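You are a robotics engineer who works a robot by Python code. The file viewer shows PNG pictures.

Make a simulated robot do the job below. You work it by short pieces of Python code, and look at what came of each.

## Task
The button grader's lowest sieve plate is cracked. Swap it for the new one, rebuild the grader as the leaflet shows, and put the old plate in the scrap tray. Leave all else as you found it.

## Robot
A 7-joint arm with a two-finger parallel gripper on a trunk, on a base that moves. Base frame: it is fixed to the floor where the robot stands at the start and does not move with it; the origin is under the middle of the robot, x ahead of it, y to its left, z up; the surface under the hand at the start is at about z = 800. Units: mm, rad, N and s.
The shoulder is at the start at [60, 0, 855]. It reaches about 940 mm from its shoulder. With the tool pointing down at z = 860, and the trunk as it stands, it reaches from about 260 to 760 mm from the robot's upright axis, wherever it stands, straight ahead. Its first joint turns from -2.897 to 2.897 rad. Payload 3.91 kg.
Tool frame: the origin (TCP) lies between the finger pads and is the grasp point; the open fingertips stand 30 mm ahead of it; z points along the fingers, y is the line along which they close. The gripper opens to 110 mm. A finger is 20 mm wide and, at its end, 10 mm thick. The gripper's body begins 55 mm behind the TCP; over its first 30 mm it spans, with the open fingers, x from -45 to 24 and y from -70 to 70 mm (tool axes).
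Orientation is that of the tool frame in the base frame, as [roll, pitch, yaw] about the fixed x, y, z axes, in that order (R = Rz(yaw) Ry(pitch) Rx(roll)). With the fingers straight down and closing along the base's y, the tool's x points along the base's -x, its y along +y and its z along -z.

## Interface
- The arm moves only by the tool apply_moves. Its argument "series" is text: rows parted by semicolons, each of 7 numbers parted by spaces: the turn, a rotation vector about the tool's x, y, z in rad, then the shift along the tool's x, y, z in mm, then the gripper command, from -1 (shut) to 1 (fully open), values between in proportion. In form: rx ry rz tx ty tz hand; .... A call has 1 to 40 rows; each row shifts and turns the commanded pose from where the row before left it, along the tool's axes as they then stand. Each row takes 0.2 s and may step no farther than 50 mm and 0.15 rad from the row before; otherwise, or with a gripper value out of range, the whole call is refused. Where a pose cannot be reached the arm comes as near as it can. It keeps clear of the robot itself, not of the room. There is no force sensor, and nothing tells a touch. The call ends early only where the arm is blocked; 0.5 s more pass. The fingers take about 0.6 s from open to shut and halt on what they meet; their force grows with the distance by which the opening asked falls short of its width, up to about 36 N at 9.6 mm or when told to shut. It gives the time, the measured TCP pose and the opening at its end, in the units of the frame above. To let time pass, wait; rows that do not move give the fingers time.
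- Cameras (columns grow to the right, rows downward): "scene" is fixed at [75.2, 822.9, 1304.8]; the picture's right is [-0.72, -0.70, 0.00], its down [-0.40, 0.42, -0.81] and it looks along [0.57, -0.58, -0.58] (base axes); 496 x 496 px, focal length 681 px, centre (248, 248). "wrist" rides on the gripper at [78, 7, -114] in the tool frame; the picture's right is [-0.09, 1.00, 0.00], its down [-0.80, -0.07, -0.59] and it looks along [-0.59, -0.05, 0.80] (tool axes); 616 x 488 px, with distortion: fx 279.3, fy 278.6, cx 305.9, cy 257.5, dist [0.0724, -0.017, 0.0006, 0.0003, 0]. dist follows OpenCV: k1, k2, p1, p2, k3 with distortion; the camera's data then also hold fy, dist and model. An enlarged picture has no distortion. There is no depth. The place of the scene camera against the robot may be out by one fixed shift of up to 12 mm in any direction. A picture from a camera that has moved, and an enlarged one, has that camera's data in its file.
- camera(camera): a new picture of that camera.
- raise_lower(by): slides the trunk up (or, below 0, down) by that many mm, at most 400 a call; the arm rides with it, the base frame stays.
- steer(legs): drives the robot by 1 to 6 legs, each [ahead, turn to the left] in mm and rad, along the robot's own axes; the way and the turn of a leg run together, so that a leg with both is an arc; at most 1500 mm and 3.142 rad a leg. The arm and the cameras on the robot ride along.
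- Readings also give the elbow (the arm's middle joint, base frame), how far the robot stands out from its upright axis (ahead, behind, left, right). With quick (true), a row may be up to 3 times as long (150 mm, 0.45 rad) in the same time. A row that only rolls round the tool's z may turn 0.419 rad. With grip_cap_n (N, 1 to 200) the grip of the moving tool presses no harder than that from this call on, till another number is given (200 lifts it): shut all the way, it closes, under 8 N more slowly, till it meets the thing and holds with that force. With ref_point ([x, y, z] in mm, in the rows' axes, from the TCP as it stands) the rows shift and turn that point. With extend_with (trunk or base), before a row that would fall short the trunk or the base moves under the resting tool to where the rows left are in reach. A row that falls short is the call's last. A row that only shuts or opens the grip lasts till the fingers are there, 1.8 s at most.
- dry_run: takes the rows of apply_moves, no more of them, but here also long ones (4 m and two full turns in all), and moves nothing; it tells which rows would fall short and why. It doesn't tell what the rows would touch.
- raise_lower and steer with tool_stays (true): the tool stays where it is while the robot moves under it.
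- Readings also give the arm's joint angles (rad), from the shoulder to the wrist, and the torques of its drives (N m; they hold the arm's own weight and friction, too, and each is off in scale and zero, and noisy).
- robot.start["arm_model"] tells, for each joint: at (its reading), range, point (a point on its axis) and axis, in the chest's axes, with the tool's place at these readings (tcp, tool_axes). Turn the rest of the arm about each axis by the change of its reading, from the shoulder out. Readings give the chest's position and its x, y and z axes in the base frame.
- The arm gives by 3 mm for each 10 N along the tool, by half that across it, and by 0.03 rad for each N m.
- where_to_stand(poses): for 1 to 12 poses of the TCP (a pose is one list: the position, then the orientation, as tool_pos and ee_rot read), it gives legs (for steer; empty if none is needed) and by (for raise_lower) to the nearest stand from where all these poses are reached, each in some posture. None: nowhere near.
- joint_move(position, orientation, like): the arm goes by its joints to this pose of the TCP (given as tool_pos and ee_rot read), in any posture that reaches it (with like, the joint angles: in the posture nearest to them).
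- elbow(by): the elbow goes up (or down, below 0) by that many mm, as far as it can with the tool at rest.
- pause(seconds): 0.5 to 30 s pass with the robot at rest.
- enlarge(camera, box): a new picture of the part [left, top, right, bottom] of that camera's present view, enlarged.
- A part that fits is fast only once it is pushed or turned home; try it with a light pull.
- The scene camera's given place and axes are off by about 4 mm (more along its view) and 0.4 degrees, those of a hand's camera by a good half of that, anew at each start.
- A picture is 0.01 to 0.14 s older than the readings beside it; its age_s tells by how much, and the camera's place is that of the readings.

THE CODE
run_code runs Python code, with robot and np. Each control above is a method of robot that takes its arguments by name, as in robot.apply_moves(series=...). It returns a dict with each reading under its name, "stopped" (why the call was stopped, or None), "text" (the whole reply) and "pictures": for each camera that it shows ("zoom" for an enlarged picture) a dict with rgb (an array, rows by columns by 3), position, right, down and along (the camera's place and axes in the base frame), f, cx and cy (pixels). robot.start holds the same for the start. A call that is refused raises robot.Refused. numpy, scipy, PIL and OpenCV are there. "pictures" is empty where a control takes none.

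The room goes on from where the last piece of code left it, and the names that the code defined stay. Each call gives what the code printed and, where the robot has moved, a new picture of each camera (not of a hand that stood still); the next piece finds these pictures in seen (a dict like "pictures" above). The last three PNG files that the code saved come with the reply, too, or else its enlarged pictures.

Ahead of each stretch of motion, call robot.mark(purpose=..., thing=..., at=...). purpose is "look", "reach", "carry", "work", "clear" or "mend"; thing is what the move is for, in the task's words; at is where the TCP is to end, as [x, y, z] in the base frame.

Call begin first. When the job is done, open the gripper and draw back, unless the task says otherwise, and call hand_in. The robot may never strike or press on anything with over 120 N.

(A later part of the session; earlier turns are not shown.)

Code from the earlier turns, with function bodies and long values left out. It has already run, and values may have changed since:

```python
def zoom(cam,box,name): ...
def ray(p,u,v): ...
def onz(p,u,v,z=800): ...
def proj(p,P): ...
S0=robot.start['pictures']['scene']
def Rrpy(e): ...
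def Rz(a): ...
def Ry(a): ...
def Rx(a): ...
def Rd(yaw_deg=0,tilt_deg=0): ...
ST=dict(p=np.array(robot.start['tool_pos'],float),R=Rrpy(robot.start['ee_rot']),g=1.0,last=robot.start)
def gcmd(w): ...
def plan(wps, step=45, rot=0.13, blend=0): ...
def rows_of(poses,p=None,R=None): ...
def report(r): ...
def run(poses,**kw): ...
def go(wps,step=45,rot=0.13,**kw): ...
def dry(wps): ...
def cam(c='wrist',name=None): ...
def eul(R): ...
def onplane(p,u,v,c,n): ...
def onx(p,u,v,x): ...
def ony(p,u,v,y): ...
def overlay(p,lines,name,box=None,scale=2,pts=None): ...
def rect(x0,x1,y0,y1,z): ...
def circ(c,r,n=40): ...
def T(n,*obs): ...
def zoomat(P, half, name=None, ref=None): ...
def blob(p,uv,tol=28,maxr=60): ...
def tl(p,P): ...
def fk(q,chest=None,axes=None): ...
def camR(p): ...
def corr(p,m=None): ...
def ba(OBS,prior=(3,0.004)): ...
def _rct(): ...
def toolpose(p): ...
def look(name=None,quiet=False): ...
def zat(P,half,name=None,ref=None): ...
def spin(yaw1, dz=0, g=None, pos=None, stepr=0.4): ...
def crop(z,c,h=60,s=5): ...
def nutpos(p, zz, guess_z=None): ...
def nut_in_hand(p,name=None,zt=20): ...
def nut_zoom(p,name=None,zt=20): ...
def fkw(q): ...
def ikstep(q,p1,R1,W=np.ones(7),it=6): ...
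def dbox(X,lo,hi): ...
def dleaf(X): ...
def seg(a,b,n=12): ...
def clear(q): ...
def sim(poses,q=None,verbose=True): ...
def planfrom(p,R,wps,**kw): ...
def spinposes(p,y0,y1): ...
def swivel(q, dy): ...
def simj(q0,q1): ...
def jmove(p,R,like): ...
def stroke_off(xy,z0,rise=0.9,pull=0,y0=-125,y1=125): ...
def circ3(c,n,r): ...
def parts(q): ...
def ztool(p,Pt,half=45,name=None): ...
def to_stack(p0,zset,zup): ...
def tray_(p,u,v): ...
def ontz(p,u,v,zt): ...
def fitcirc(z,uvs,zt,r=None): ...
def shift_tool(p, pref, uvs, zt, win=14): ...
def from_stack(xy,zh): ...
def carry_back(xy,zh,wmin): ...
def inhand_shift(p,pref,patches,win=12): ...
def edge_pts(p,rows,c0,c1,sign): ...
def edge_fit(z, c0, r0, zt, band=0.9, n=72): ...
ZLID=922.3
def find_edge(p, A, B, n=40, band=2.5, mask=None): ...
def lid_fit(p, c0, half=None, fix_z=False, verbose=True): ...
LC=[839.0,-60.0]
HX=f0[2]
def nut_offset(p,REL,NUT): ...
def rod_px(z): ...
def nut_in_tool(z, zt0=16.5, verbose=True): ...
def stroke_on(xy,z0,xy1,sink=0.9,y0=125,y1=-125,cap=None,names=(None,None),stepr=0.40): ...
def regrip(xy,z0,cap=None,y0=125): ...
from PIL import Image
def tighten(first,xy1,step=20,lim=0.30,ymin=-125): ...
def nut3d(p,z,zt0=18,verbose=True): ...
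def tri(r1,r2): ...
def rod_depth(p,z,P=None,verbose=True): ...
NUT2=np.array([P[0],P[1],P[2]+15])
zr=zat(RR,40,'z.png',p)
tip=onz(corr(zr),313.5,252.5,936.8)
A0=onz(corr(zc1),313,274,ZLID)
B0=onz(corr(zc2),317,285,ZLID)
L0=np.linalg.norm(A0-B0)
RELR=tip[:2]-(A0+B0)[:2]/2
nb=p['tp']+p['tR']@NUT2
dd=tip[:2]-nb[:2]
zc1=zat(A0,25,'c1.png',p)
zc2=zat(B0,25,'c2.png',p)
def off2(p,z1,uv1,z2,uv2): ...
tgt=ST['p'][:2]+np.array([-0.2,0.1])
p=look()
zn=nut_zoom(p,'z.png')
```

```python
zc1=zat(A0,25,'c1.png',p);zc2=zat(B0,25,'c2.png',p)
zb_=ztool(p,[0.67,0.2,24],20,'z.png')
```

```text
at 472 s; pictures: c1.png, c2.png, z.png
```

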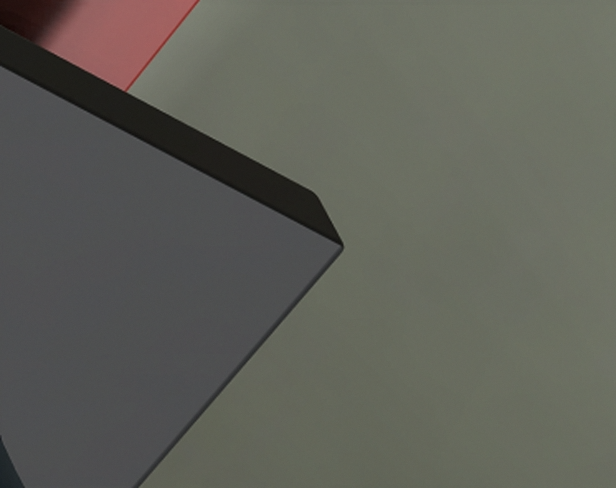

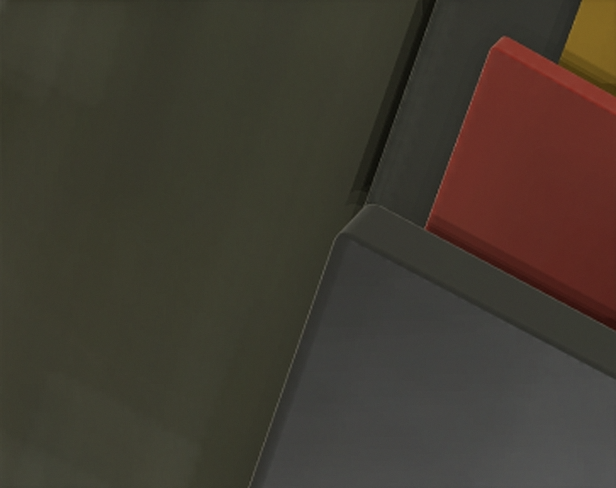

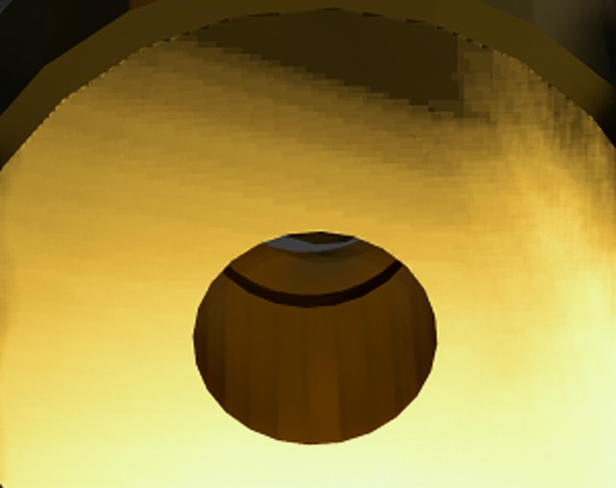

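```python
oo=off2(p,zc1,(342,246),zc2,(338,232))
P,W=nut3d(p,zn)
for uv in ((283,234),(305,240),(325,243),(345,238),(354,235)):
    print(uv,ontz(zb_,*uv,33.5))
print(p['tR'])
im=zb_['rgb'][200:330,220:420];Image.fromarray(im).resize((1000,650),Image.BICUBIC).point(lambda v:min(255,int(255*(v/255)**0.55))).save('m.png')
```

```text
z 922.75 rod-nut [-0.74, 0.2] gap -1.7
z 922.3 rod-nut [-0.85, 0.35] gap -1.25
   nut top in tool [0.65, 0.23, 17.86] score 0.1 world [840.38, -138.57, 950.52]
(283, 234) [-3.7 -1.2 33.5]
(305, 240) [-4.  -0.4 33.5]
(325, 243) [-4.2  0.4 33.5]
(345, 238) [-4.1  1.2 33.5]
(354, 235) [-4.   1.5 33.5]
[[ 0.6 -0.8 -0. ]
 [-0.8 -0.6 -0. ]
 [ 0.   0.  -1. ]]
at 472 s; pictures: m.png
```

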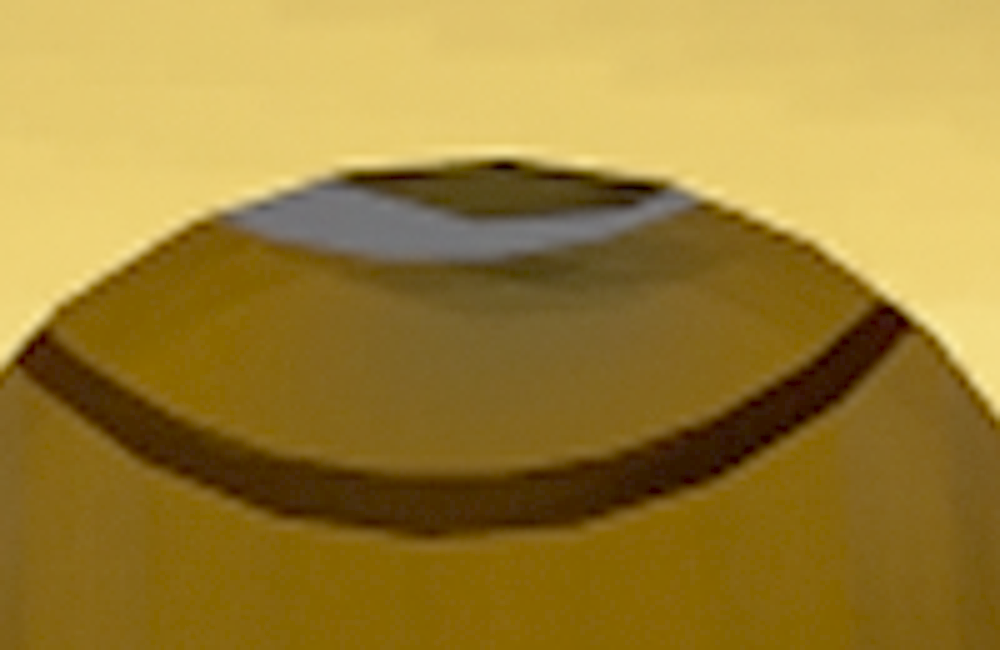

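```python
tgt=ST['p'][:2]+np.array([-1.3,0.45])
go([([tgt[0],tgt[1],965.5],None,-1),([tgt[0],tgt[1],963.0],None,-1,1.3)])
p=look();zn=nut_zoom(p,'z.png')
```

```text
t 472.7 pos [841.5, -139.1, 963.9] err [ 2.  -1.9  0.9] rerr(mrad) [-0.5 -1.1  1.9] w 24.8 stop None
   q [1.025, 1.166, 1.218, 1.752, -1.208, 1.176, -1.607] tq [-0.21, -19.56, 7.69, -2.89, -0.08, 0.01, 0.12] elbow [545.3, -285.1, 1291.7]
   TRUE [ 838.7 -138.1  964.8] err [-0.8 -0.9  1.8] rerr [-2.2  0.   2.6] tip [ 838.7 -138.2  934.8]
at 473 s; pictures: scene, wrist, z.png
```

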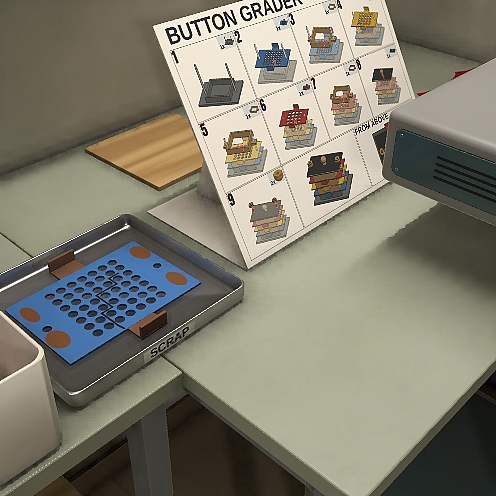

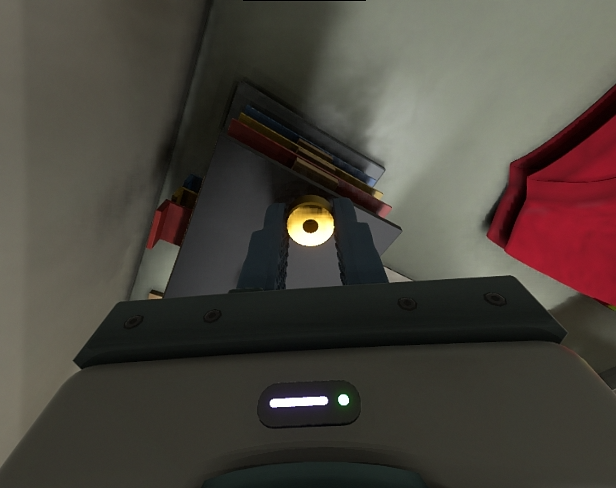

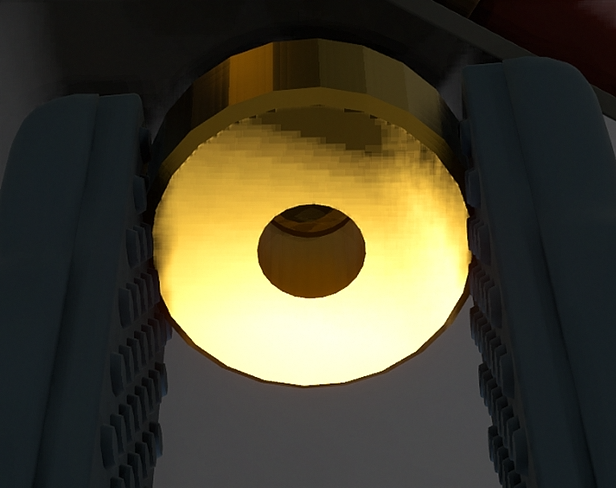

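```python
go([([840.2,-137.6,957.5],None,-1,2.0)])
pa=look();za=nut_zoom(pa,'za.png')
assert ST['last']['tool_pos'][2]<962
robot.mark(purpose='work',thing='right nut',at=[841.0,-138.2,956.8])
q,w=sim(spinposes(ST['p'],125,-125),verbose=False);print(w);assert w['shelf'][0]>25 and w['back'][0]>15
r=spin(-125,pos=[841.0,-138.2,956.8])
pb=look();zb=nut_zoom(pb,'zb.png');rod_depth(pb,zb)
```

```text
t 473.6 pos [840.3, -137.1, 960.2] err [0.1 0.5 2.7] rerr(mrad) [ 2.3 -1.5  1.9] w 24.8 stop None
   q [1.021, 1.173, 1.21, 1.752, -1.213, 1.169, -1.606] tq [0.84, -19.7, 7.08, -3.53, -0.49, 0.15, 0.05] elbow [550.4, -288.1, 1291.0]
   TRUE [ 841.2 -137.3  960.2] err [1.  0.3 2.7] rerr [-0.6 -1.2  2.1] tip [ 841.2 -137.4  930.2]
{'shelf': (201, 'elb', 12), 'brk': (283, 'fore', 12), 'brk2': (253, 'cam', 11), 'leaf': (75, 'cam', 6), 'back': (35, 'cam', 12), 'side': (163, 'elb', 0), 'chest': (257, 'elb', 0)}
t 476.3 pos [841.6, -137.2, 959.0] err [0.6 1.  2.2] rerr(mrad) [-0.1 -1.9 -8.9] w 24.8 stop None
   q [0.588, 0.771, 0.454, 1.751, -0.475, 0.731, 2.295] tq [1.32, -20.65, 0.97, -5.25, -0.33, -0.22, 0.1] elbow [583.2, -147.1, 1402.1]
   TRUE [ 841.4 -136.9  958.4] err [0.4 1.3 1.6] rerr [ 0.3 -0.3 -6.1] tip [ 841.4 -136.9  928.4]
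   rod end below nut top 4.95 score 7.8
at 476 s; pictures: scene, wrist, za.png, zb.png
```

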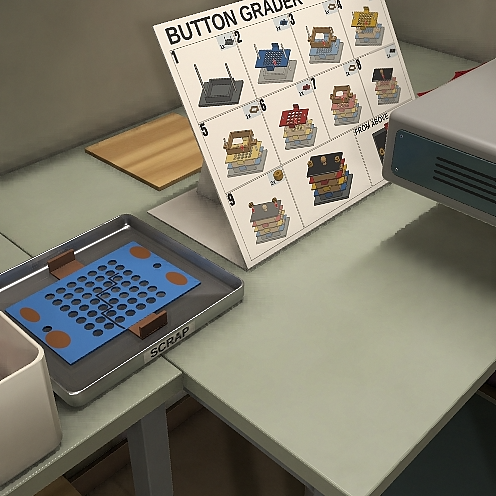

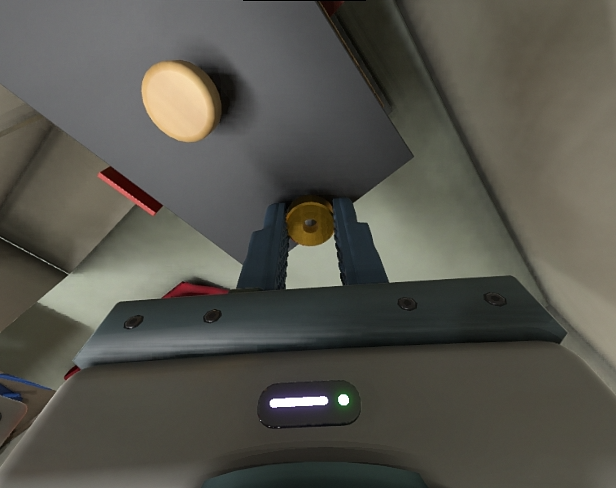

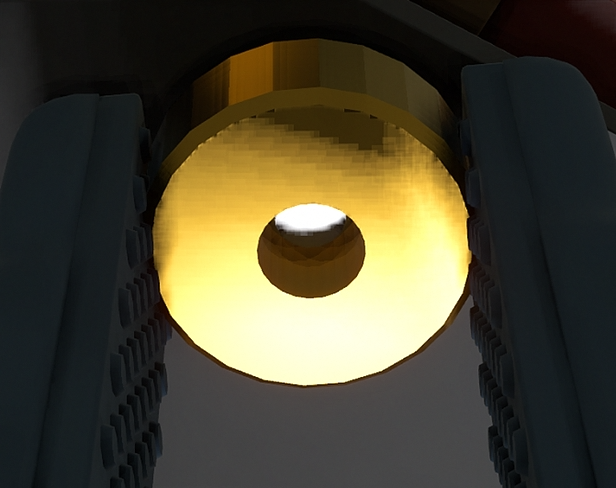

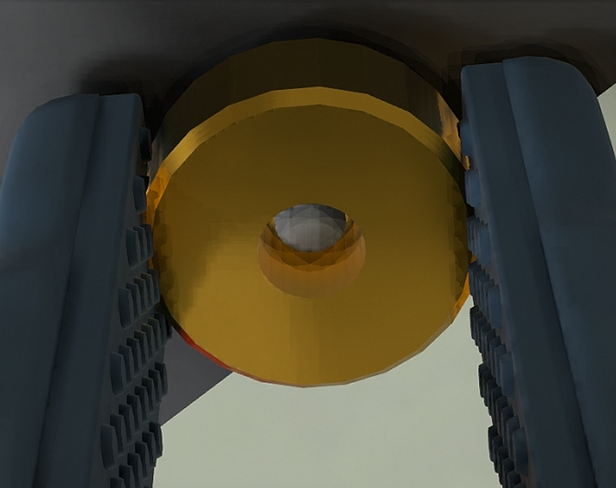

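```python
def stroke(xy,z0,xy1,y1=-125):
    pa,za,dep=regrip(xy,z0)
    r=spin(y1,pos=[xy1[0],xy1[1],z0-0.87*(125-y1)/250])
    assert abs(r['joint torques'][6])<0.25
    return dep
stroke([840.6,-137.0],957.4,[841.0,-137.7])
stroke([840.6,-137.0],957.0,[841.0,-137.7])
pb=look();zb=nut_zoom(pb,'zb.png');rod_depth(pb,zb)
```

```text
t 476.8 pos [841.5, -138.8, 959.5] err [ 0.5 -0.6  2.7] rerr(mrad) [ 2.6  0.2 -1.9] w 36.1 stop None
   q [0.59, 0.775, 0.456, 1.747, -0.475, 0.733, 2.288] tq [0.33, -19.42, 3.01, -4.88, -0.02, -0.17, 0.06] elbow [583.2, -149.6, 1402.3]
t 479.5 pos [841.7, -138.3, 958.6] err [ 1.1 -1.3  1.2] rerr(mrad) [-1.   4.9  3.9] w 36.1 stop None
   q [1.018, 1.173, 1.206, 1.745, -1.206, 1.173, -1.614] tq [-0.23, -19.89, 7.63, -2.14, 0.03, -0.23, 0.12] elbow [545.4, -288.0, 1286.4]
t 480.0 pos [842.1, -138.1, 958.5] err [ 1.5 -1.1  1.1] rerr(mrad) [-1.   4.9  3.9] w 26.8 stop None
   q [1.018, 1.173, 1.206, 1.745, -1.206, 1.171, -1.614] tq [0.25, -19.66, 7.5, -2.13, 0.04, -0.05, 0.14] elbow [545.4, -288.0, 1286.4]
   nut top in tool [0.07, 0.23, 17.74] score 0.1 world [841.34, -139.28, 941.73]
   rod end below nut top 4.9 score 35.9
t 482.7 pos [842.2, -137.4, 958.2] err [1.2 0.3 1.7] rerr(mrad) [ 5.9  1.4 -8.9] w 26.8 stop None
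   q [0.588, 0.777, 0.456, 1.747, -0.473, 0.731, 2.295] tq [1.15, -20.73, 1.36, -7.21, -0.58, -0.57, 0.09] elbow [584.0, -149.1, 1402.8]
t 483.4 pos [842.6, -139.9, 957.9] err [ 1.6 -2.2  1.4] rerr(mrad) [ 2.3  1.5 -1.9] w 36.0 stop None
   q [0.59, 0.778, 0.456, 1.742, -0.475, 0.735, 2.286] tq [-0.2, -20.42, 2.79, -4.46, 0.01, -0.23, 0.05] elbow [582.8, -148.6, 1397.8]
t 486.2 pos [841.7, -135.9, 957.5] err [1.1 1.1 0.5] rerr(mrad) [-0.7  2.7  6.9] w 36.0 stop None
   q [1.019, 1.182, 1.211, 1.747, -1.218, 1.176, -1.611] tq [-0.1, -19.58, 8.17, -2.53, 0.11, -0.12, 0.09] elbow [549.5, -287.5, 1285.2]
t 486.7 pos [841.7, -136.0, 957.4] err [1.1 1.  0.4] rerr(mrad) [-0.2  5.5 -2.1] w 25.6 stop None
   q [1.018, 1.18, 1.21, 1.747, -1.216, 1.175, -1.604] tq [-0.19, -19.7, 7.97, -2.33, 0.04, -0.22, 0.1] elbow [550.3, -288.8, 1288.3]
   nut top in tool [0.32, 0.24, 17.36] score 0.1 world [839.86, -137.39, 938.81]
   rod end below nut top 4.05 score 67.6
t 489.5 pos [841.2, -137.9, 956.7] err [ 0.2 -0.2  0.6] rerr(mrad) [ 2.9 -2.8 -6.9] w 25.0 stop None
   q [0.602, 0.782, 0.475, 1.752, -0.501, 0.726, 2.316] tq [0.49, -22.03, 2.41, -6.86, -0.17, -0.58, 0.12] elbow [583.5, -151.4, 1400.4]
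   TRUE [ 839.9 -137.7  956.5] err [-1.1  0.   0.4] rerr [ 0.2 -3.7 -5.1] tip [ 840.  -137.7  926.5]
   rod end below nut top 3.5 score 22.1
at 489 s; pictures: scene, wrist, za.png, zb.png
```

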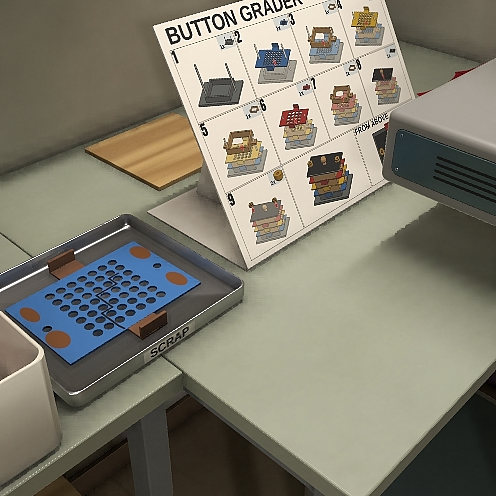

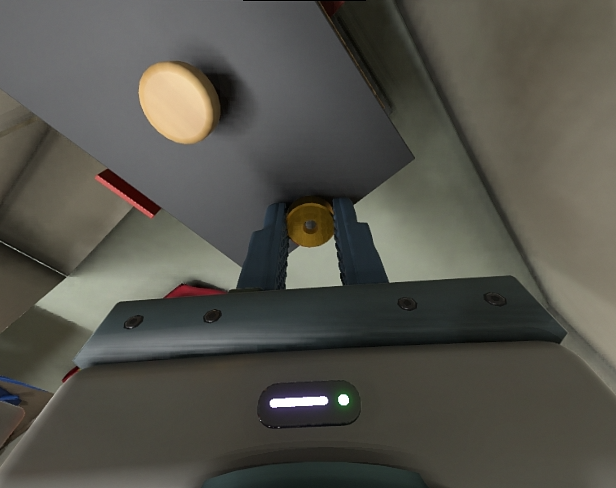

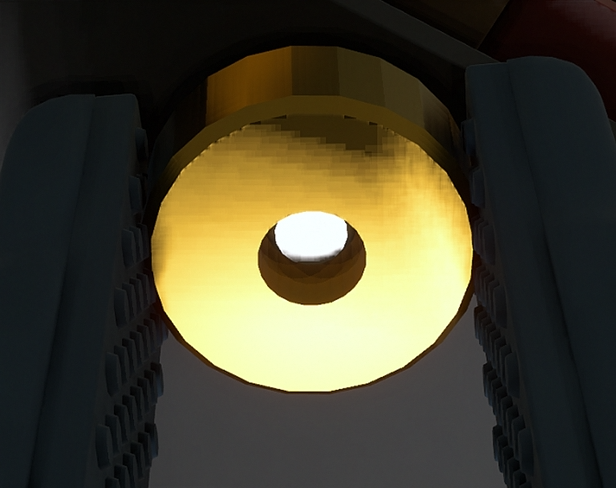

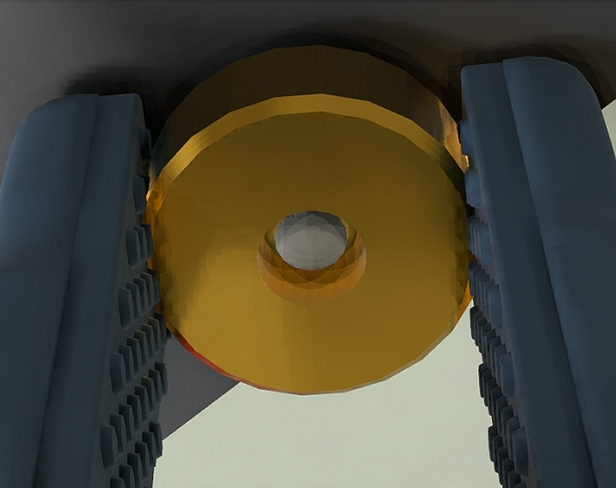

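```python
stroke([840.6,-137.0],956.6,[841.0,-137.7])
stroke([840.6,-137.0],956.2,[841.0,-137.7])
pa,za,dep=regrip([840.6,-137.0],955.8)
```

```text
t 490.4 pos [843.0, -138.4, 957.9] err [ 2.  -0.7  1.8] rerr(mrad) [ 1.8 -4.4 -1.9] w 36.2 stop None
   q [0.604, 0.782, 0.476, 1.751, -0.503, 0.73, 2.309] tq [0.05, -19.47, 3.13, -4.81, -0.01, -0.1, 0.04] elbow [583.5, -151.4, 1400.4]
t 493.3 pos [841.7, -136.0, 957.3] err [1.1 1.  0.7] rerr(mrad) [-2.6  0.2  4.9] w 36.2 stop None
   q [1.025, 1.189, 1.225, 1.752, -1.23, 1.185, -1.6] tq [0.0, -19.86, 7.88, -2.1, 0.08, -0.25, 0.12] elbow [546.6, -288.2, 1281.9]
t 493.9 pos [841.5, -136.0, 957.3] err [0.9 1.  0.7] rerr(mrad) [-2.6  0.2  3.9] w 26.7 stop None
   q [1.025, 1.189, 1.225, 1.752, -1.23, 1.185, -1.599] tq [-0.33, -19.45, 8.03, -2.58, -0.01, -0.21, 0.08] elbow [546.6, -288.2, 1281.9]
   nut top in tool [1.22, 0.22, 18.01] score 0.07 world [839.34, -138.59, 939.32]
   rod end below nut top 3.2 score 129.2
t 496.5 pos [841.3, -138.3, 956.7] err [ 0.3 -0.6  1. ] rerr(mrad) [ 3.2 -4.2 -2.9] w 26.7 stop None
   q [0.607, 0.782, 0.48, 1.751, -0.503, 0.731, 2.309] tq [1.31, -19.28, 0.76, -5.0, -0.45, -0.2, 0.14] elbow [581.3, -154.2, 1400.5]
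t 497.2 pos [840.5, -139.8, 955.9] err [-0.5 -2.1  0.2] rerr(mrad) [ 4.4 -2.4 -3.9] w 35.9 stop None
   q [0.607, 0.784, 0.476, 1.749, -0.503, 0.731, 2.313] tq [-0.53, -19.63, 3.11, -4.84, -0.03, -0.1, 0.04] elbow [580.1, -155.3, 1401.2]
t 499.8 pos [841.2, -136.4, 956.3] err [0.6 0.6 0.1] rerr(mrad) [-1.2  3.5  3.9] w 35.9 stop None
   q [1.025, 1.201, 1.227, 1.749, -1.239, 1.192, -1.599] tq [-0.73, -19.64, 7.76, -1.88, -0.02, -0.23, 0.15] elbow [546.3, -291.5, 1282.7]
t 500.3 pos [841.1, -135.9, 956.0] err [ 0.5  1.1 -0.2] rerr(mrad) [-2.4  5.1  5.9] w 26.0 stop None
   q [1.023, 1.199, 1.225, 1.749, -1.237, 1.192, -1.599] tq [-0.33, -19.83, 7.98, -2.56, 0.01, -0.14, 0.13] elbow [549.7, -291.2, 1279.6]
   nut top in tool [1.15, 0.21, 18.3] score 0.12 world [839.68, -138.9, 936.61]
   rod end below nut top 2.4 score 169.2
t 502.9 pos [841.7, -138.1, 954.4] err [ 0.7 -0.4 -0.9] rerr(mrad) [-2.3 -1.5 -2.9] w 24.9 stop None
   q [0.627, 0.794, 0.51, 1.751, -0.541, 0.74, 2.342] tq [0.02, -19.55, 2.84, -5.38, -0.13, -0.94, 0.14] elbow [580.5, -157.4, 1394.9]
t 503.6 pos [843.9, -139.8, 954.6] err [ 2.9 -2.1 -0.7] rerr(mrad) [-2.3 -1.5 -4.9] w 35.8 stop None
   q [0.625, 0.798, 0.508, 1.745, -0.543, 0.74, 2.344] tq [-0.05, -19.68, 3.37, -4.7, -0.02, -0.15, 0.04] elbow [581.6, -159.1, 1393.7]
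t 506.1 pos [842.3, -137.7, 955.2] err [ 1.7 -0.7 -0.6] rerr(mrad) [1.3 1.6 0.9] w 35.8 stop None
   q [1.026, 1.204, 1.229, 1.751, -1.244, 1.189, -1.593] tq [-0.09, -19.45, 7.91, -1.86, -0.01, -0.26, 0.12] elbow [548.5, -292.7, 1282.6]
t 506.7 pos [842.0, -137.9, 955.0] err [ 1.4 -0.9 -0.8] rerr(mrad) [0.7 2.5 0.9] w 26.8 stop None
   q [1.026, 1.204, 1.229, 1.751, -1.244, 1.189, -1.593] tq [-0.91, -19.43, 8.47, -2.42, 0.06, -0.34, 0.13] elbow [548.5, -292.7, 1282.6]
   nut top in tool [1.05, 0.24, 17.25] score 0.08 world [839.91, -138.43, 937.76]
   rod end below nut top 1.5 score 178.6
at 507 s; pictures: scene, wrist, za.png
```

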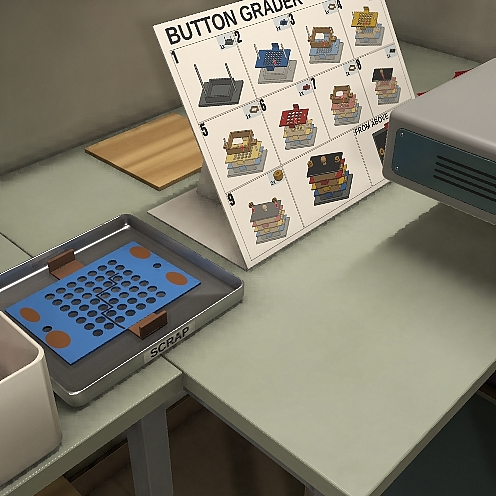

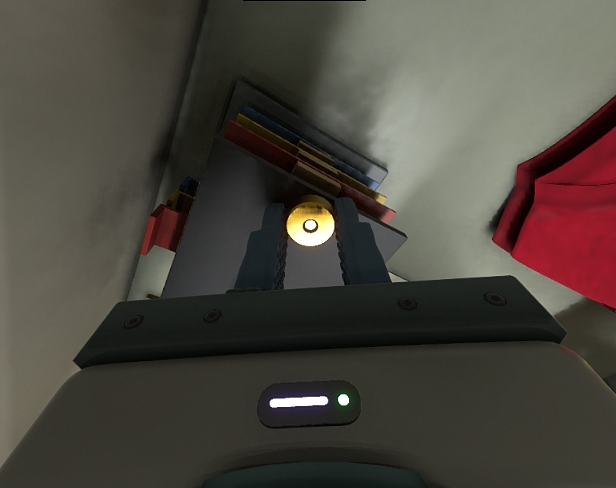

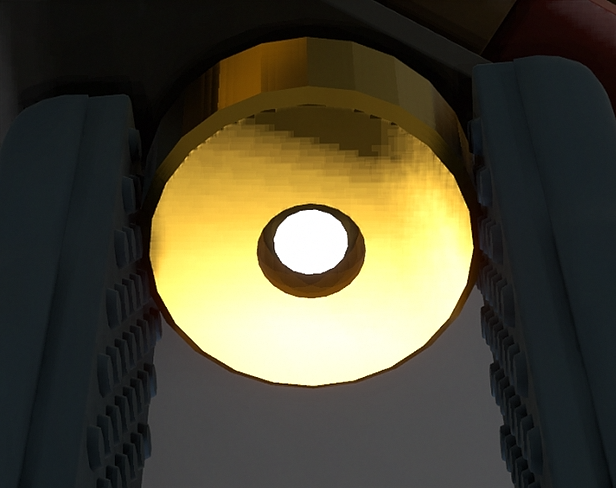

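```python
pb,zb=tighten(-8,[841.0,-137.7],step=19,ymin=-125,lim=0.33)
```

```text
t 508.6 pos [841.7, -137.1, 955.0] err [ 0.9  0.2 -0.3] rerr(mrad) [-1.3 -4.9 -6. ] w 26.8 stop None
   q [0.888, 0.974, 0.925, 1.752, -0.962, 0.934, 0.593] tq [-0.47, -18.03, 5.06, -3.01, 0.24, -0.14, 0.12] elbow [562.2, -237.9, 1348.3]
>> yaw -8 tq7 0.12 rz -6.0
t 509.1 pos [841.7, -137.2, 955.0] err [ 0.8  0.3 -0.3] rerr(mrad) [-1.3 -3.8 -3.4] w 26.8 stop None
   q [0.859, 0.942, 0.874, 1.752, -0.913, 0.902, 0.89] tq [-0.7, -18.31, 4.76, -3.04, 0.16, -0.29, 0.11] elbow [564.9, -227.5, 1357.2]
>> yaw -27 tq7 0.11 rz -3.4
t 509.7 pos [841.6, -137.3, 954.9] err [ 0.6  0.3 -0.3] rerr(mrad) [-1.1 -3.2 -4.7] w 26.8 stop None
   q [0.812, 0.902, 0.796, 1.752, -0.838, 0.859, 1.176] tq [-1.16, -18.42, 4.68, -3.58, 0.09, -0.47, 0.14] elbow [568.3, -211.5, 1367.8]
>> yaw -46 tq7 0.14 rz -4.7
t 510.3 pos [841.5, -137.4, 954.8] err [ 0.5  0.3 -0.3] rerr(mrad) [-2.5 -1.8  1.9] w 26.8 stop None
   q [0.78, 0.878, 0.744, 1.752, -0.784, 0.833, 1.466] tq [-0.45, -19.67, 4.28, -4.01, 0.1, -0.12, 0.16] elbow [572.2, -201.9, 1377.5]
>> yaw -65 tq7 0.16 rz 1.9
t 511.0 pos [841.4, -137.4, 954.8] err [ 0.4  0.3 -0.3] rerr(mrad) [-3.9 -1.   1.5] w 26.8 stop None
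   q [0.738, 0.853, 0.679, 1.752, -0.724, 0.801, 1.758] tq [-0.5, -19.27, 3.28, -4.16, 0.11, -0.25, 0.12] elbow [573.1, -190.3, 1384.8]
>> yaw -84 tq7 0.12 rz 1.5
t 511.6 pos [841.3, -137.4, 954.7] err [ 0.3  0.3 -0.3] rerr(mrad) [-0.8  0.8  1.1] w 26.8 stop None
   q [0.682, 0.824, 0.593, 1.751, -0.635, 0.766, 2.026] tq [-0.39, -18.61, 3.12, -3.75, 0.29, -0.24, 0.28] elbow [577.9, -173.8, 1389.3]
>> yaw -103 tq7 0.28 rz 1.1
t 512.2 pos [841.2, -137.4, 954.7] err [ 0.2  0.3 -0.2] rerr(mrad) [-2.   0.6  3.7] w 26.8 stop None
   q [0.641, 0.803, 0.532, 1.751, -0.569, 0.747, 2.304] tq [-0.16, -18.45, 2.8, -4.14, 0.25, -0.46, 0.38] elbow [580.7, -161.9, 1396.1]
>> yaw -122 tq7 0.38 rz 3.7
   TRUE [ 839.7 -138.2  954.4] err [-1.3 -0.5 -0.6] rerr [-2.2  0.7  4.4] tip [ 839.7 -138.3  924.4]
   rod end below nut top 1.3 score 0.5
at 512 s; pictures: scene, wrist, zb.png
```

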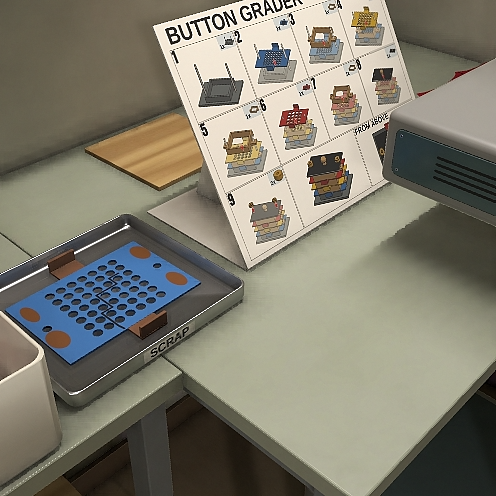

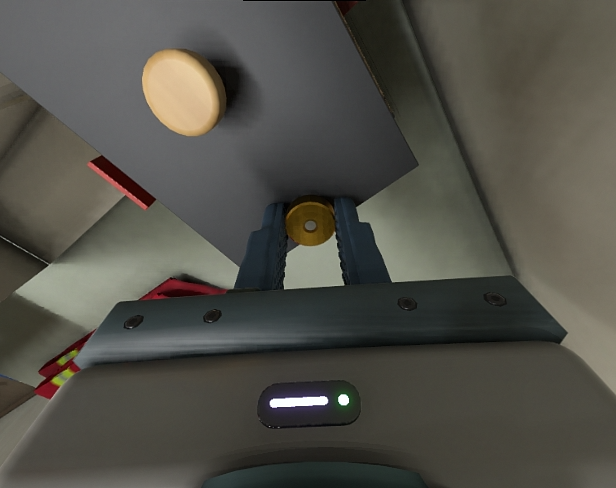

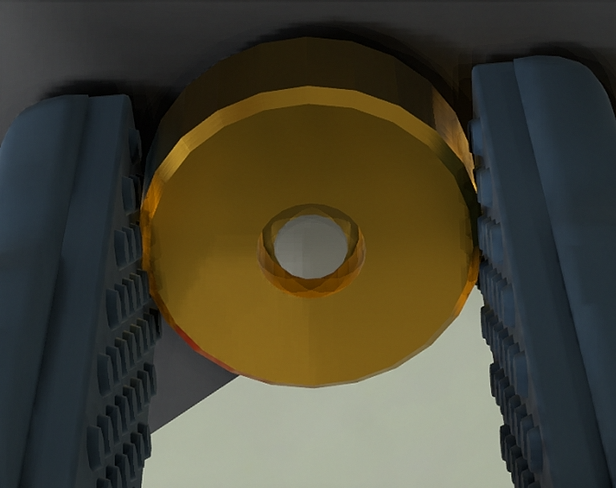

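```python
robot.mark(purpose='clear',thing='right nut',at=[841,-135,985])
go([(None,None,gcmd(40))]);assert ST['last']['width']>34
wp=[([841,-136,985],Rd(-110),gcmd(40),20),([840,-60,1000],Rd(-10),gcmd(40)),([838.0,14,988],Rd(80),gcmd(40)),([837.6,18.6,972],Rd(90),gcmd(40),18)]
q,w=sim(plan(wp,rot=0.145));print(w);assert w['shelf'][0]>25 and w['back'][0]>15
robot.mark(purpose='reach',thing='left nut',at=[837.8,18.6,956])
go(wp,rot=0.145);ST['yaw']=90
p=look('w.png');zn=zat([838,18,937],45,'z.png',p)
zt=(p['tR'].T@(np.array([838,18,937.8])-p['tp']));P,W=nut3d(p,zn,zt[2]);rod_depth(p,zn,P)
f=lid_fit(p,LC,half=(HX,92.0))
```

```text
t 512.7 pos [841.5, -138.5, 952.9] err [ 0.5 -0.8 -2. ] rerr(mrad) [-1.4  1.6  1.7] w 39.6 stop None
   q [0.641, 0.805, 0.531, 1.751, -0.569, 0.745, 2.306] tq [-0.34, -20.16, 3.29, -4.26, 0.02, -0.26, 0.12] elbow [580.7, -161.9, 1396.1]
  sim {'back': (45, 'cam', 0)} jmargin 0.73 q [0.77, 1.12, 1.22, 1.83, -1.19, 1.15, -0.67] elbow [ 608.2 -214.1 1308. ]
{'shelf': (119, 'wrist', 25), 'brk': (155, 'wrist', 25), 'brk2': (139, 'fore', 27), 'leaf': (75, 'cam', 17), 'back': (45, 'cam', 0), 'side': (228, 'elb', 22), 'chest': (281, 'elb', 27)}
t 518.7 pos [837.3, 18.9, 970.0] err [-0.3  0.3 -2. ] rerr(mrad) [1.  3.6 2.8] w 39.6 stop None
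   q [0.754, 1.119, 1.215, 1.831, -1.185, 1.141, -0.672] tq [-0.19, -18.63, 7.56, -2.37, 0.0, -0.21, 0.13] elbow [608.9, -212.4, 1307.8]
   TRUE [836.   19.2 970.6] err [-1.6  0.6 -1.4] rerr [0.8 1.3 3.8] tip [835.9  19.2 940.6]
   nut top in tool [1.46, -0.12, 30.81] score 0.44 world [836.04, 17.78, 939.74]
   rod end below nut top 1.15 score 94.2
   lid [837.6, -59.31, 922.77] yaw 1.4 {'far': (38, 42), 'near': (37, 37), 'left': (6, 6), 'right': (0, 0)}
at 519 s; pictures: scene, wrist, w.png, z.png
```

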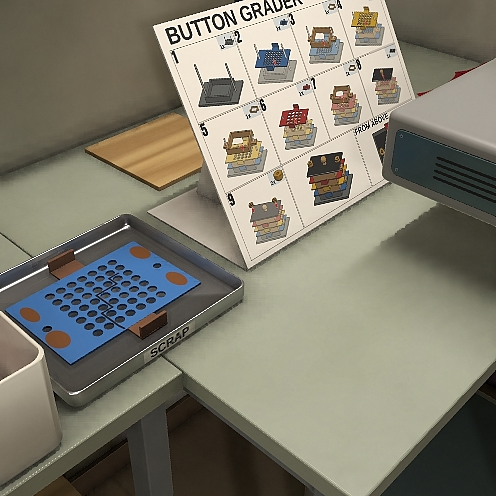

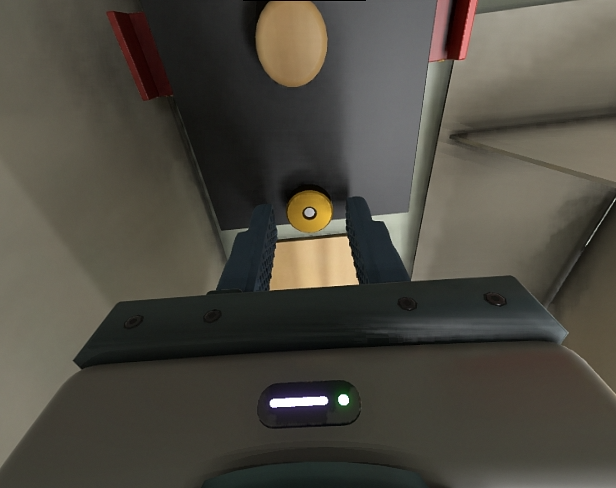

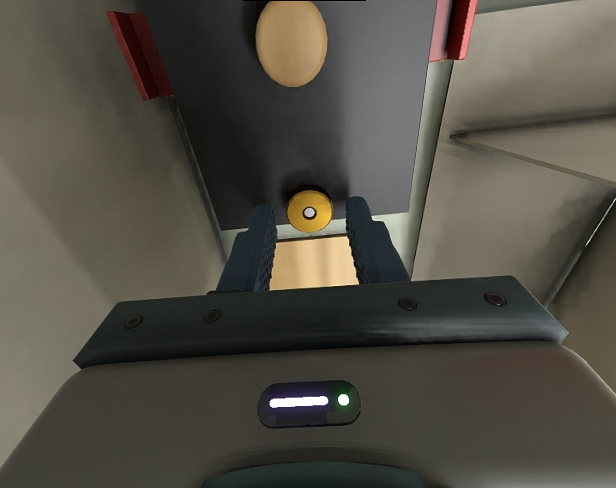

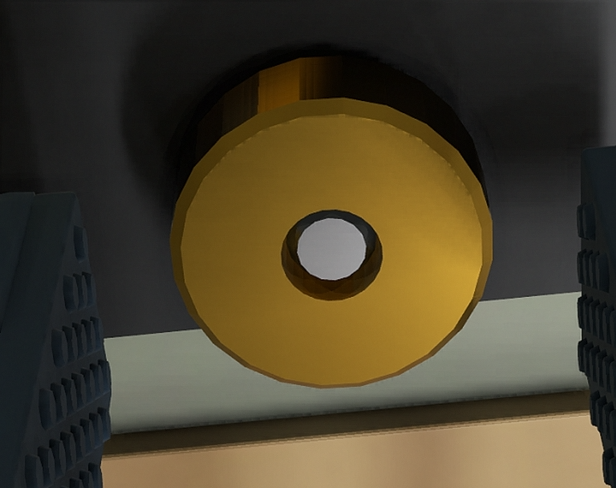

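```python
go([([838.0,18.3,963],None,gcmd(38),10),([838.0,18.3,956.8],None,gcmd(36),7)])
go([(None,None,-1)]);assert 23<ST['last']['width']<29
pa=look();za=nut_zoom(pa,'za.png');P,W=nut3d(pa,za);rod_depth(pa,za,P)
q,w=sim(spinposes(ST['p'],90,-125),verbose=False);assert w['shelf'][0]>25,w
robot.mark(purpose='work',thing='left nut',at=[838.3,18.5,956])
pb,zb=tighten(45,[838.3,18.5],step=20,ymin=-125,lim=0.36)
```

```text
t 519.7 pos [838.8, 17.7, 955.1] err [ 0.8 -0.6 -1.7] rerr(mrad) [4.  0.6 0.8] w 35.6 stop None
   q [0.742, 1.136, 1.187, 1.829, -1.204, 1.119, -0.663] tq [-0.27, -18.9, 7.65, -2.6, 0.08, -0.11, 0.05] elbow [612.1, -211.7, 1300.6]
t 520.3 pos [838.4, 17.7, 955.2] err [ 0.4 -0.6 -1.6] rerr(mrad) [-0.   2.6  2.8] w 24.7 stop None
   q [0.742, 1.136, 1.187, 1.829, -1.204, 1.121, -0.665] tq [0.04, -19.04, 8.02, -2.85, -0.23, -0.53, 0.09] elbow [612.1, -211.7, 1300.6]
   TRUE [836.6  18.1 954.3] err [-1.4 -0.2 -2.5] rerr [0.9 2.9 3.3] tip [836.5  18.2 924.3]
   nut top in tool [1.38, 0.37, 16.59] score 0.41 world [836.2, 16.76, 937.66]
   rod end below nut top 1.2 score 94.2
t 521.4 pos [838.4, 17.6, 955.0] err [ 0.2 -0.8 -1.6] rerr(mrad) [ 4.7  0.4 -2.8] w 24.7 stop None
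   q [0.702, 1.061, 1.096, 1.829, -1.122, 1.033, 0.086] tq [-0.27, -19.55, 7.16, -4.64, -0.38, -0.69, 0.15] elbow [614.7, -195.3, 1324.6]
>> yaw 45 tq7 0.15 rz -2.8
t 522.0 pos [838.4, 17.6, 954.9] err [ 0.2 -0.8 -1.7] rerr(mrad) [ 4.5 -1.2 -1.7] w 24.7 stop None
   q [0.681, 1.023, 1.049, 1.831, -1.079, 0.991, 0.408] tq [0.76, -19.36, 6.23, -4.25, -0.24, -0.34, 0.2] elbow [611.8, -185.7, 1337.1]
>> yaw 25 tq7 0.2 rz -1.7
t 522.5 pos [838.4, 17.6, 954.9] err [ 0.1 -0.9 -1.6] rerr(mrad) [ 3.8 -1.7  3.3] w 24.7 stop None
   q [0.654, 0.99, 1.0, 1.831, -1.035, 0.955, 0.728] tq [0.18, -20.05, 6.33, -5.07, -0.41, -0.65, 0.22] elbow [613.9, -178.9, 1346.0]
>> yaw 5 tq7 0.22 rz 3.3
t 523.1 pos [838.4, 17.5, 954.8] err [ 0.1 -1.  -1.6] rerr(mrad) [0.8 0.8 3.2] w 24.7 stop None
   q [0.623, 0.948, 0.944, 1.831, -0.977, 0.913, 1.042] tq [0.47, -19.63, 5.22, -4.74, -0.4, -0.18, 0.23] elbow [612.8, -163.7, 1358.2]
>> yaw -15 tq7 0.23 rz 3.2
t 523.7 pos [838.6, 17.5, 954.7] err [ 0.3 -1.  -1.7] rerr(mrad) [2.  2.2 8.3] w 24.7 stop None
   q [0.586, 0.915, 0.883, 1.827, -0.918, 0.874, 1.347] tq [-0.23, -19.72, 5.43, -5.49, -0.21, -0.63, 0.35] elbow [612.7, -151.5, 1368.3]
>> yaw -35 tq7 0.35 rz 8.3
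t 524.4 pos [838.6, 17.4, 954.6] err [ 0.3 -1.1 -1.7] rerr(mrad) [-0.1  1.9 12.3] w 24.7 stop None
   q [0.548, 0.881, 0.822, 1.827, -0.862, 0.84, 1.658] tq [0.2, -19.06, 5.0, -5.83, 0.01, -0.82, 0.49] elbow [610.6, -138.6, 1377.3]
>> yaw -55 tq7 0.49 rz 12.3
   TRUE [837.5  17.2 955.2] err [-0.7 -1.3 -1.1] rerr [-1.2  1.9 12.6] tip [837.5  17.2 925.2]
   rod end below nut top 0.7 score 50.2
at 524 s; pictures: scene, wrist, za.png, zb.png
```

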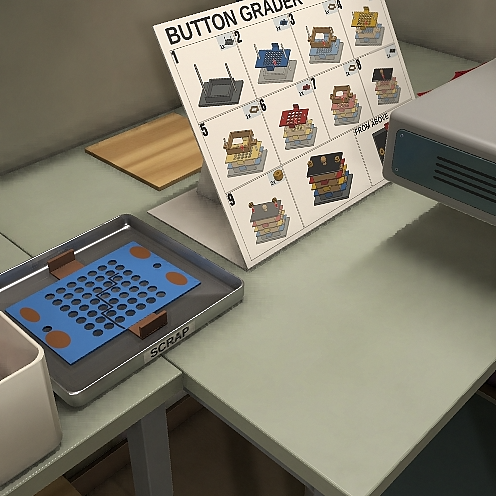

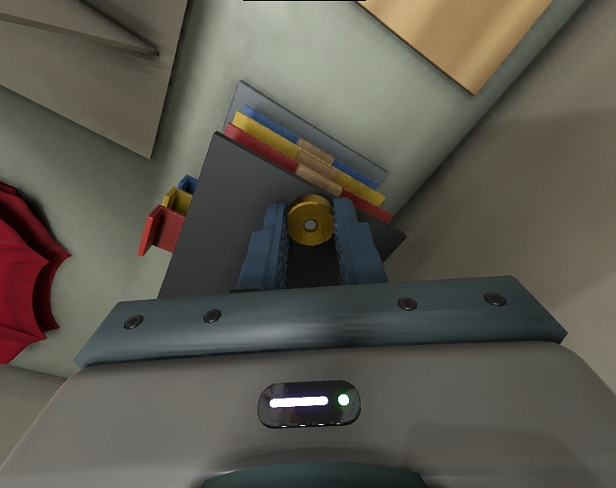

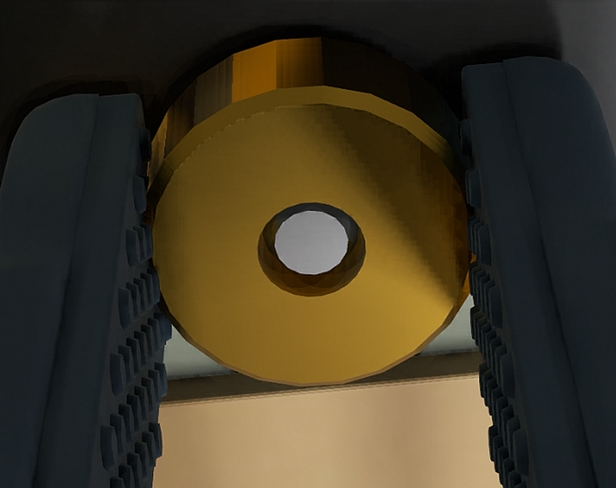

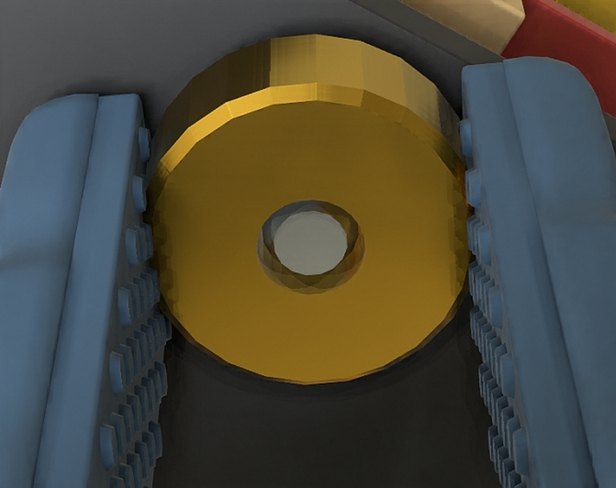

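```python
wp=[([838.3,16,990],Rd(-52),gcmd(50),20),([825,-60,1040],Rd(-25),gcmd(70)),([770,-160,1060],Rd(10),gcmd(80))]
q,w=sim(plan(wp));print(w);assert w['shelf'][0]>25 and w['back'][0]>15 and w['leaf'][0]>25
robot.mark(purpose='clear',thing='button grader',at=[770,-160,1060])
go([(None,None,gcmd(42))]);assert ST['last']['width']>34
go(wp);ST['yaw']=10
p=look()
zg=zat([839,-60,880],110,'g.png',p)
f=lid_fit(p,LC,half=(HX,92.0))
```

```text
sim {'back': (54, 'body', 0)} jmargin 0.64 q [1.24, 0.82, 1.25, 1.93, -0.9, 1.1, 0.22] elbow [ 461.4 -257.9 1403.3]
{'shelf': (102, 'fore', 1), 'brk': (150, 'wrist', 1), 'brk2': (136, 'wrist', 1), 'leaf': (91, 'body', 10), 'back': (54, 'body', 0), 'side': (180, 'elb', 10), 'chest': (296, 'cam', 10)}
t 525.0 pos [839.5, 19.4, 954.3] err [ 1.2  0.9 -2. ] rerr(mrad) [2.  0.7 2.3] w 41.9 stop None
   q [0.546, 0.881, 0.82, 1.822, -0.86, 0.841, 1.663] tq [-0.52, -19.11, 4.9, -3.77, 0.13, -0.17, 0.13] elbow [610.6, -138.6, 1377.3]
t 528.1 pos [771.0, -160.5, 1058.8] err [ 1.  -0.5 -1.2] rerr(mrad) [-3.  -3.6  1.1] w 80.2 stop None
   q [1.225, 0.822, 1.248, 1.93, -0.899, 1.096, 0.225] tq [0.05, -15.59, 6.38, -4.31, 0.13, -0.21, 0.04] elbow [460.5, -258.3, 1406.1]
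   TRUE [ 770.5 -161.1 1059.7] err [ 0.5 -1.1 -0.3] rerr [-0.8 -1.3  1.6] tip [ 770.5 -161.1 1029.7]
   lid [838.02, -59.5, 920.37] yaw 1.56 {'far': (0, 0), 'near': (15, 15), 'left': (47, 55), 'right': (10, 10)}
at 528 s; pictures: scene, wrist, g.png
```

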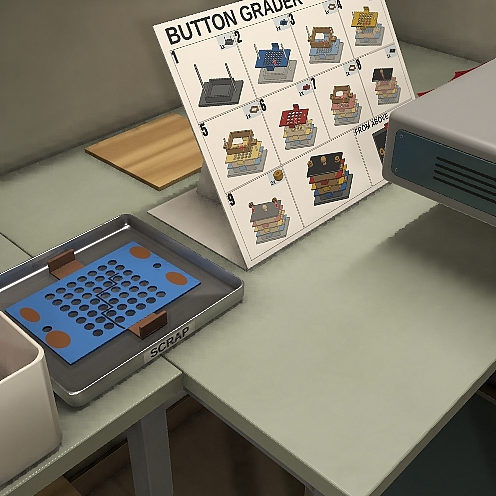

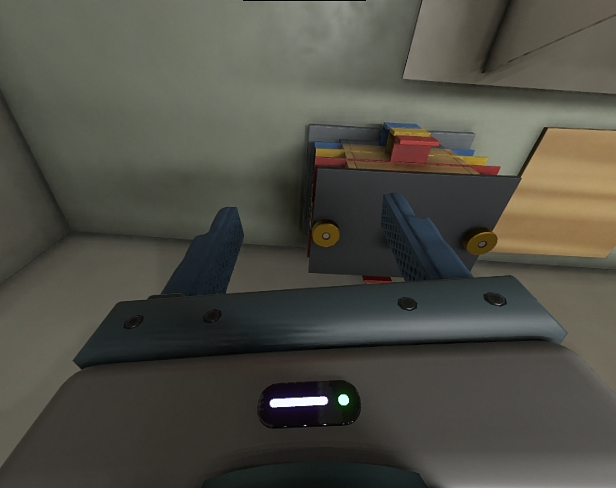

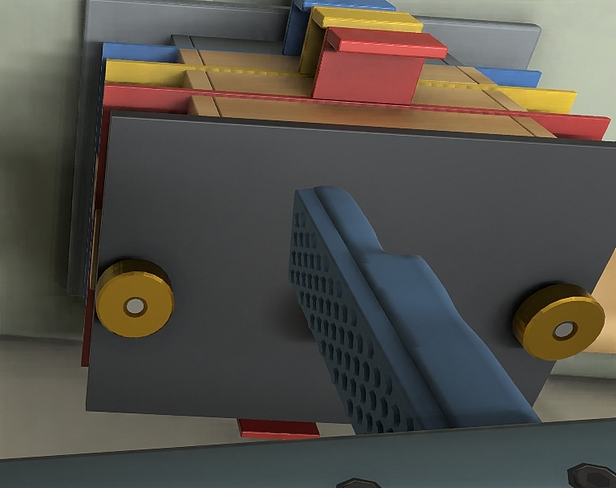

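```python
zoom('wrist',[295,95,525,277],'f1.png')
zoom('scene',[225,115,405,265],'f2.png')
zoom('scene',[0,200,250,420],'f3.png')
print(np.abs(seen['scene']['rgb'][200:430,0:250].astype(int)-S0['rgb'][200:430,0:250]).mean())
r=ST['last'];print(r['tool_pos'],r['width'])
```

```text
(488, 616, 3)
(496, 496, 3)
(496, 496, 3)
11.083304347826086
[771.0, -160.5, 1058.8] 80.2
at 528 s; pictures: f1.png, f2.png, f3.png
```

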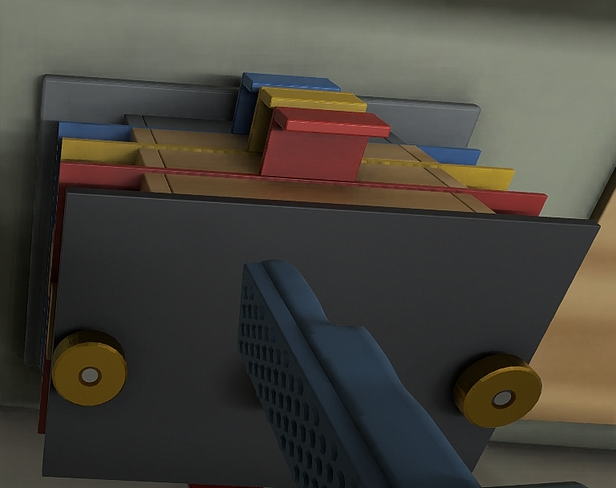

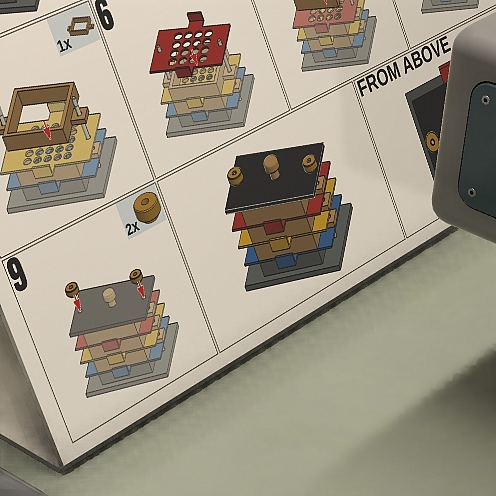

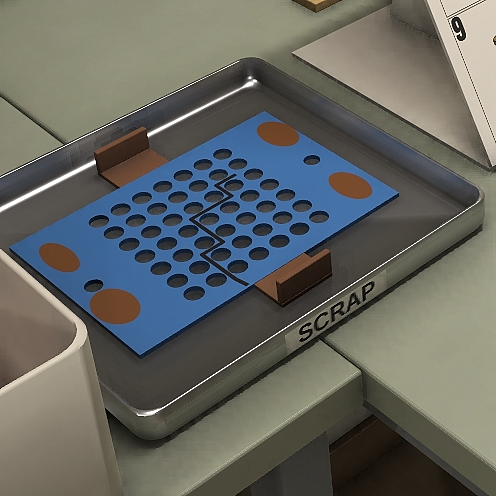

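Request:
hand_in()

```text
Handed in.
```

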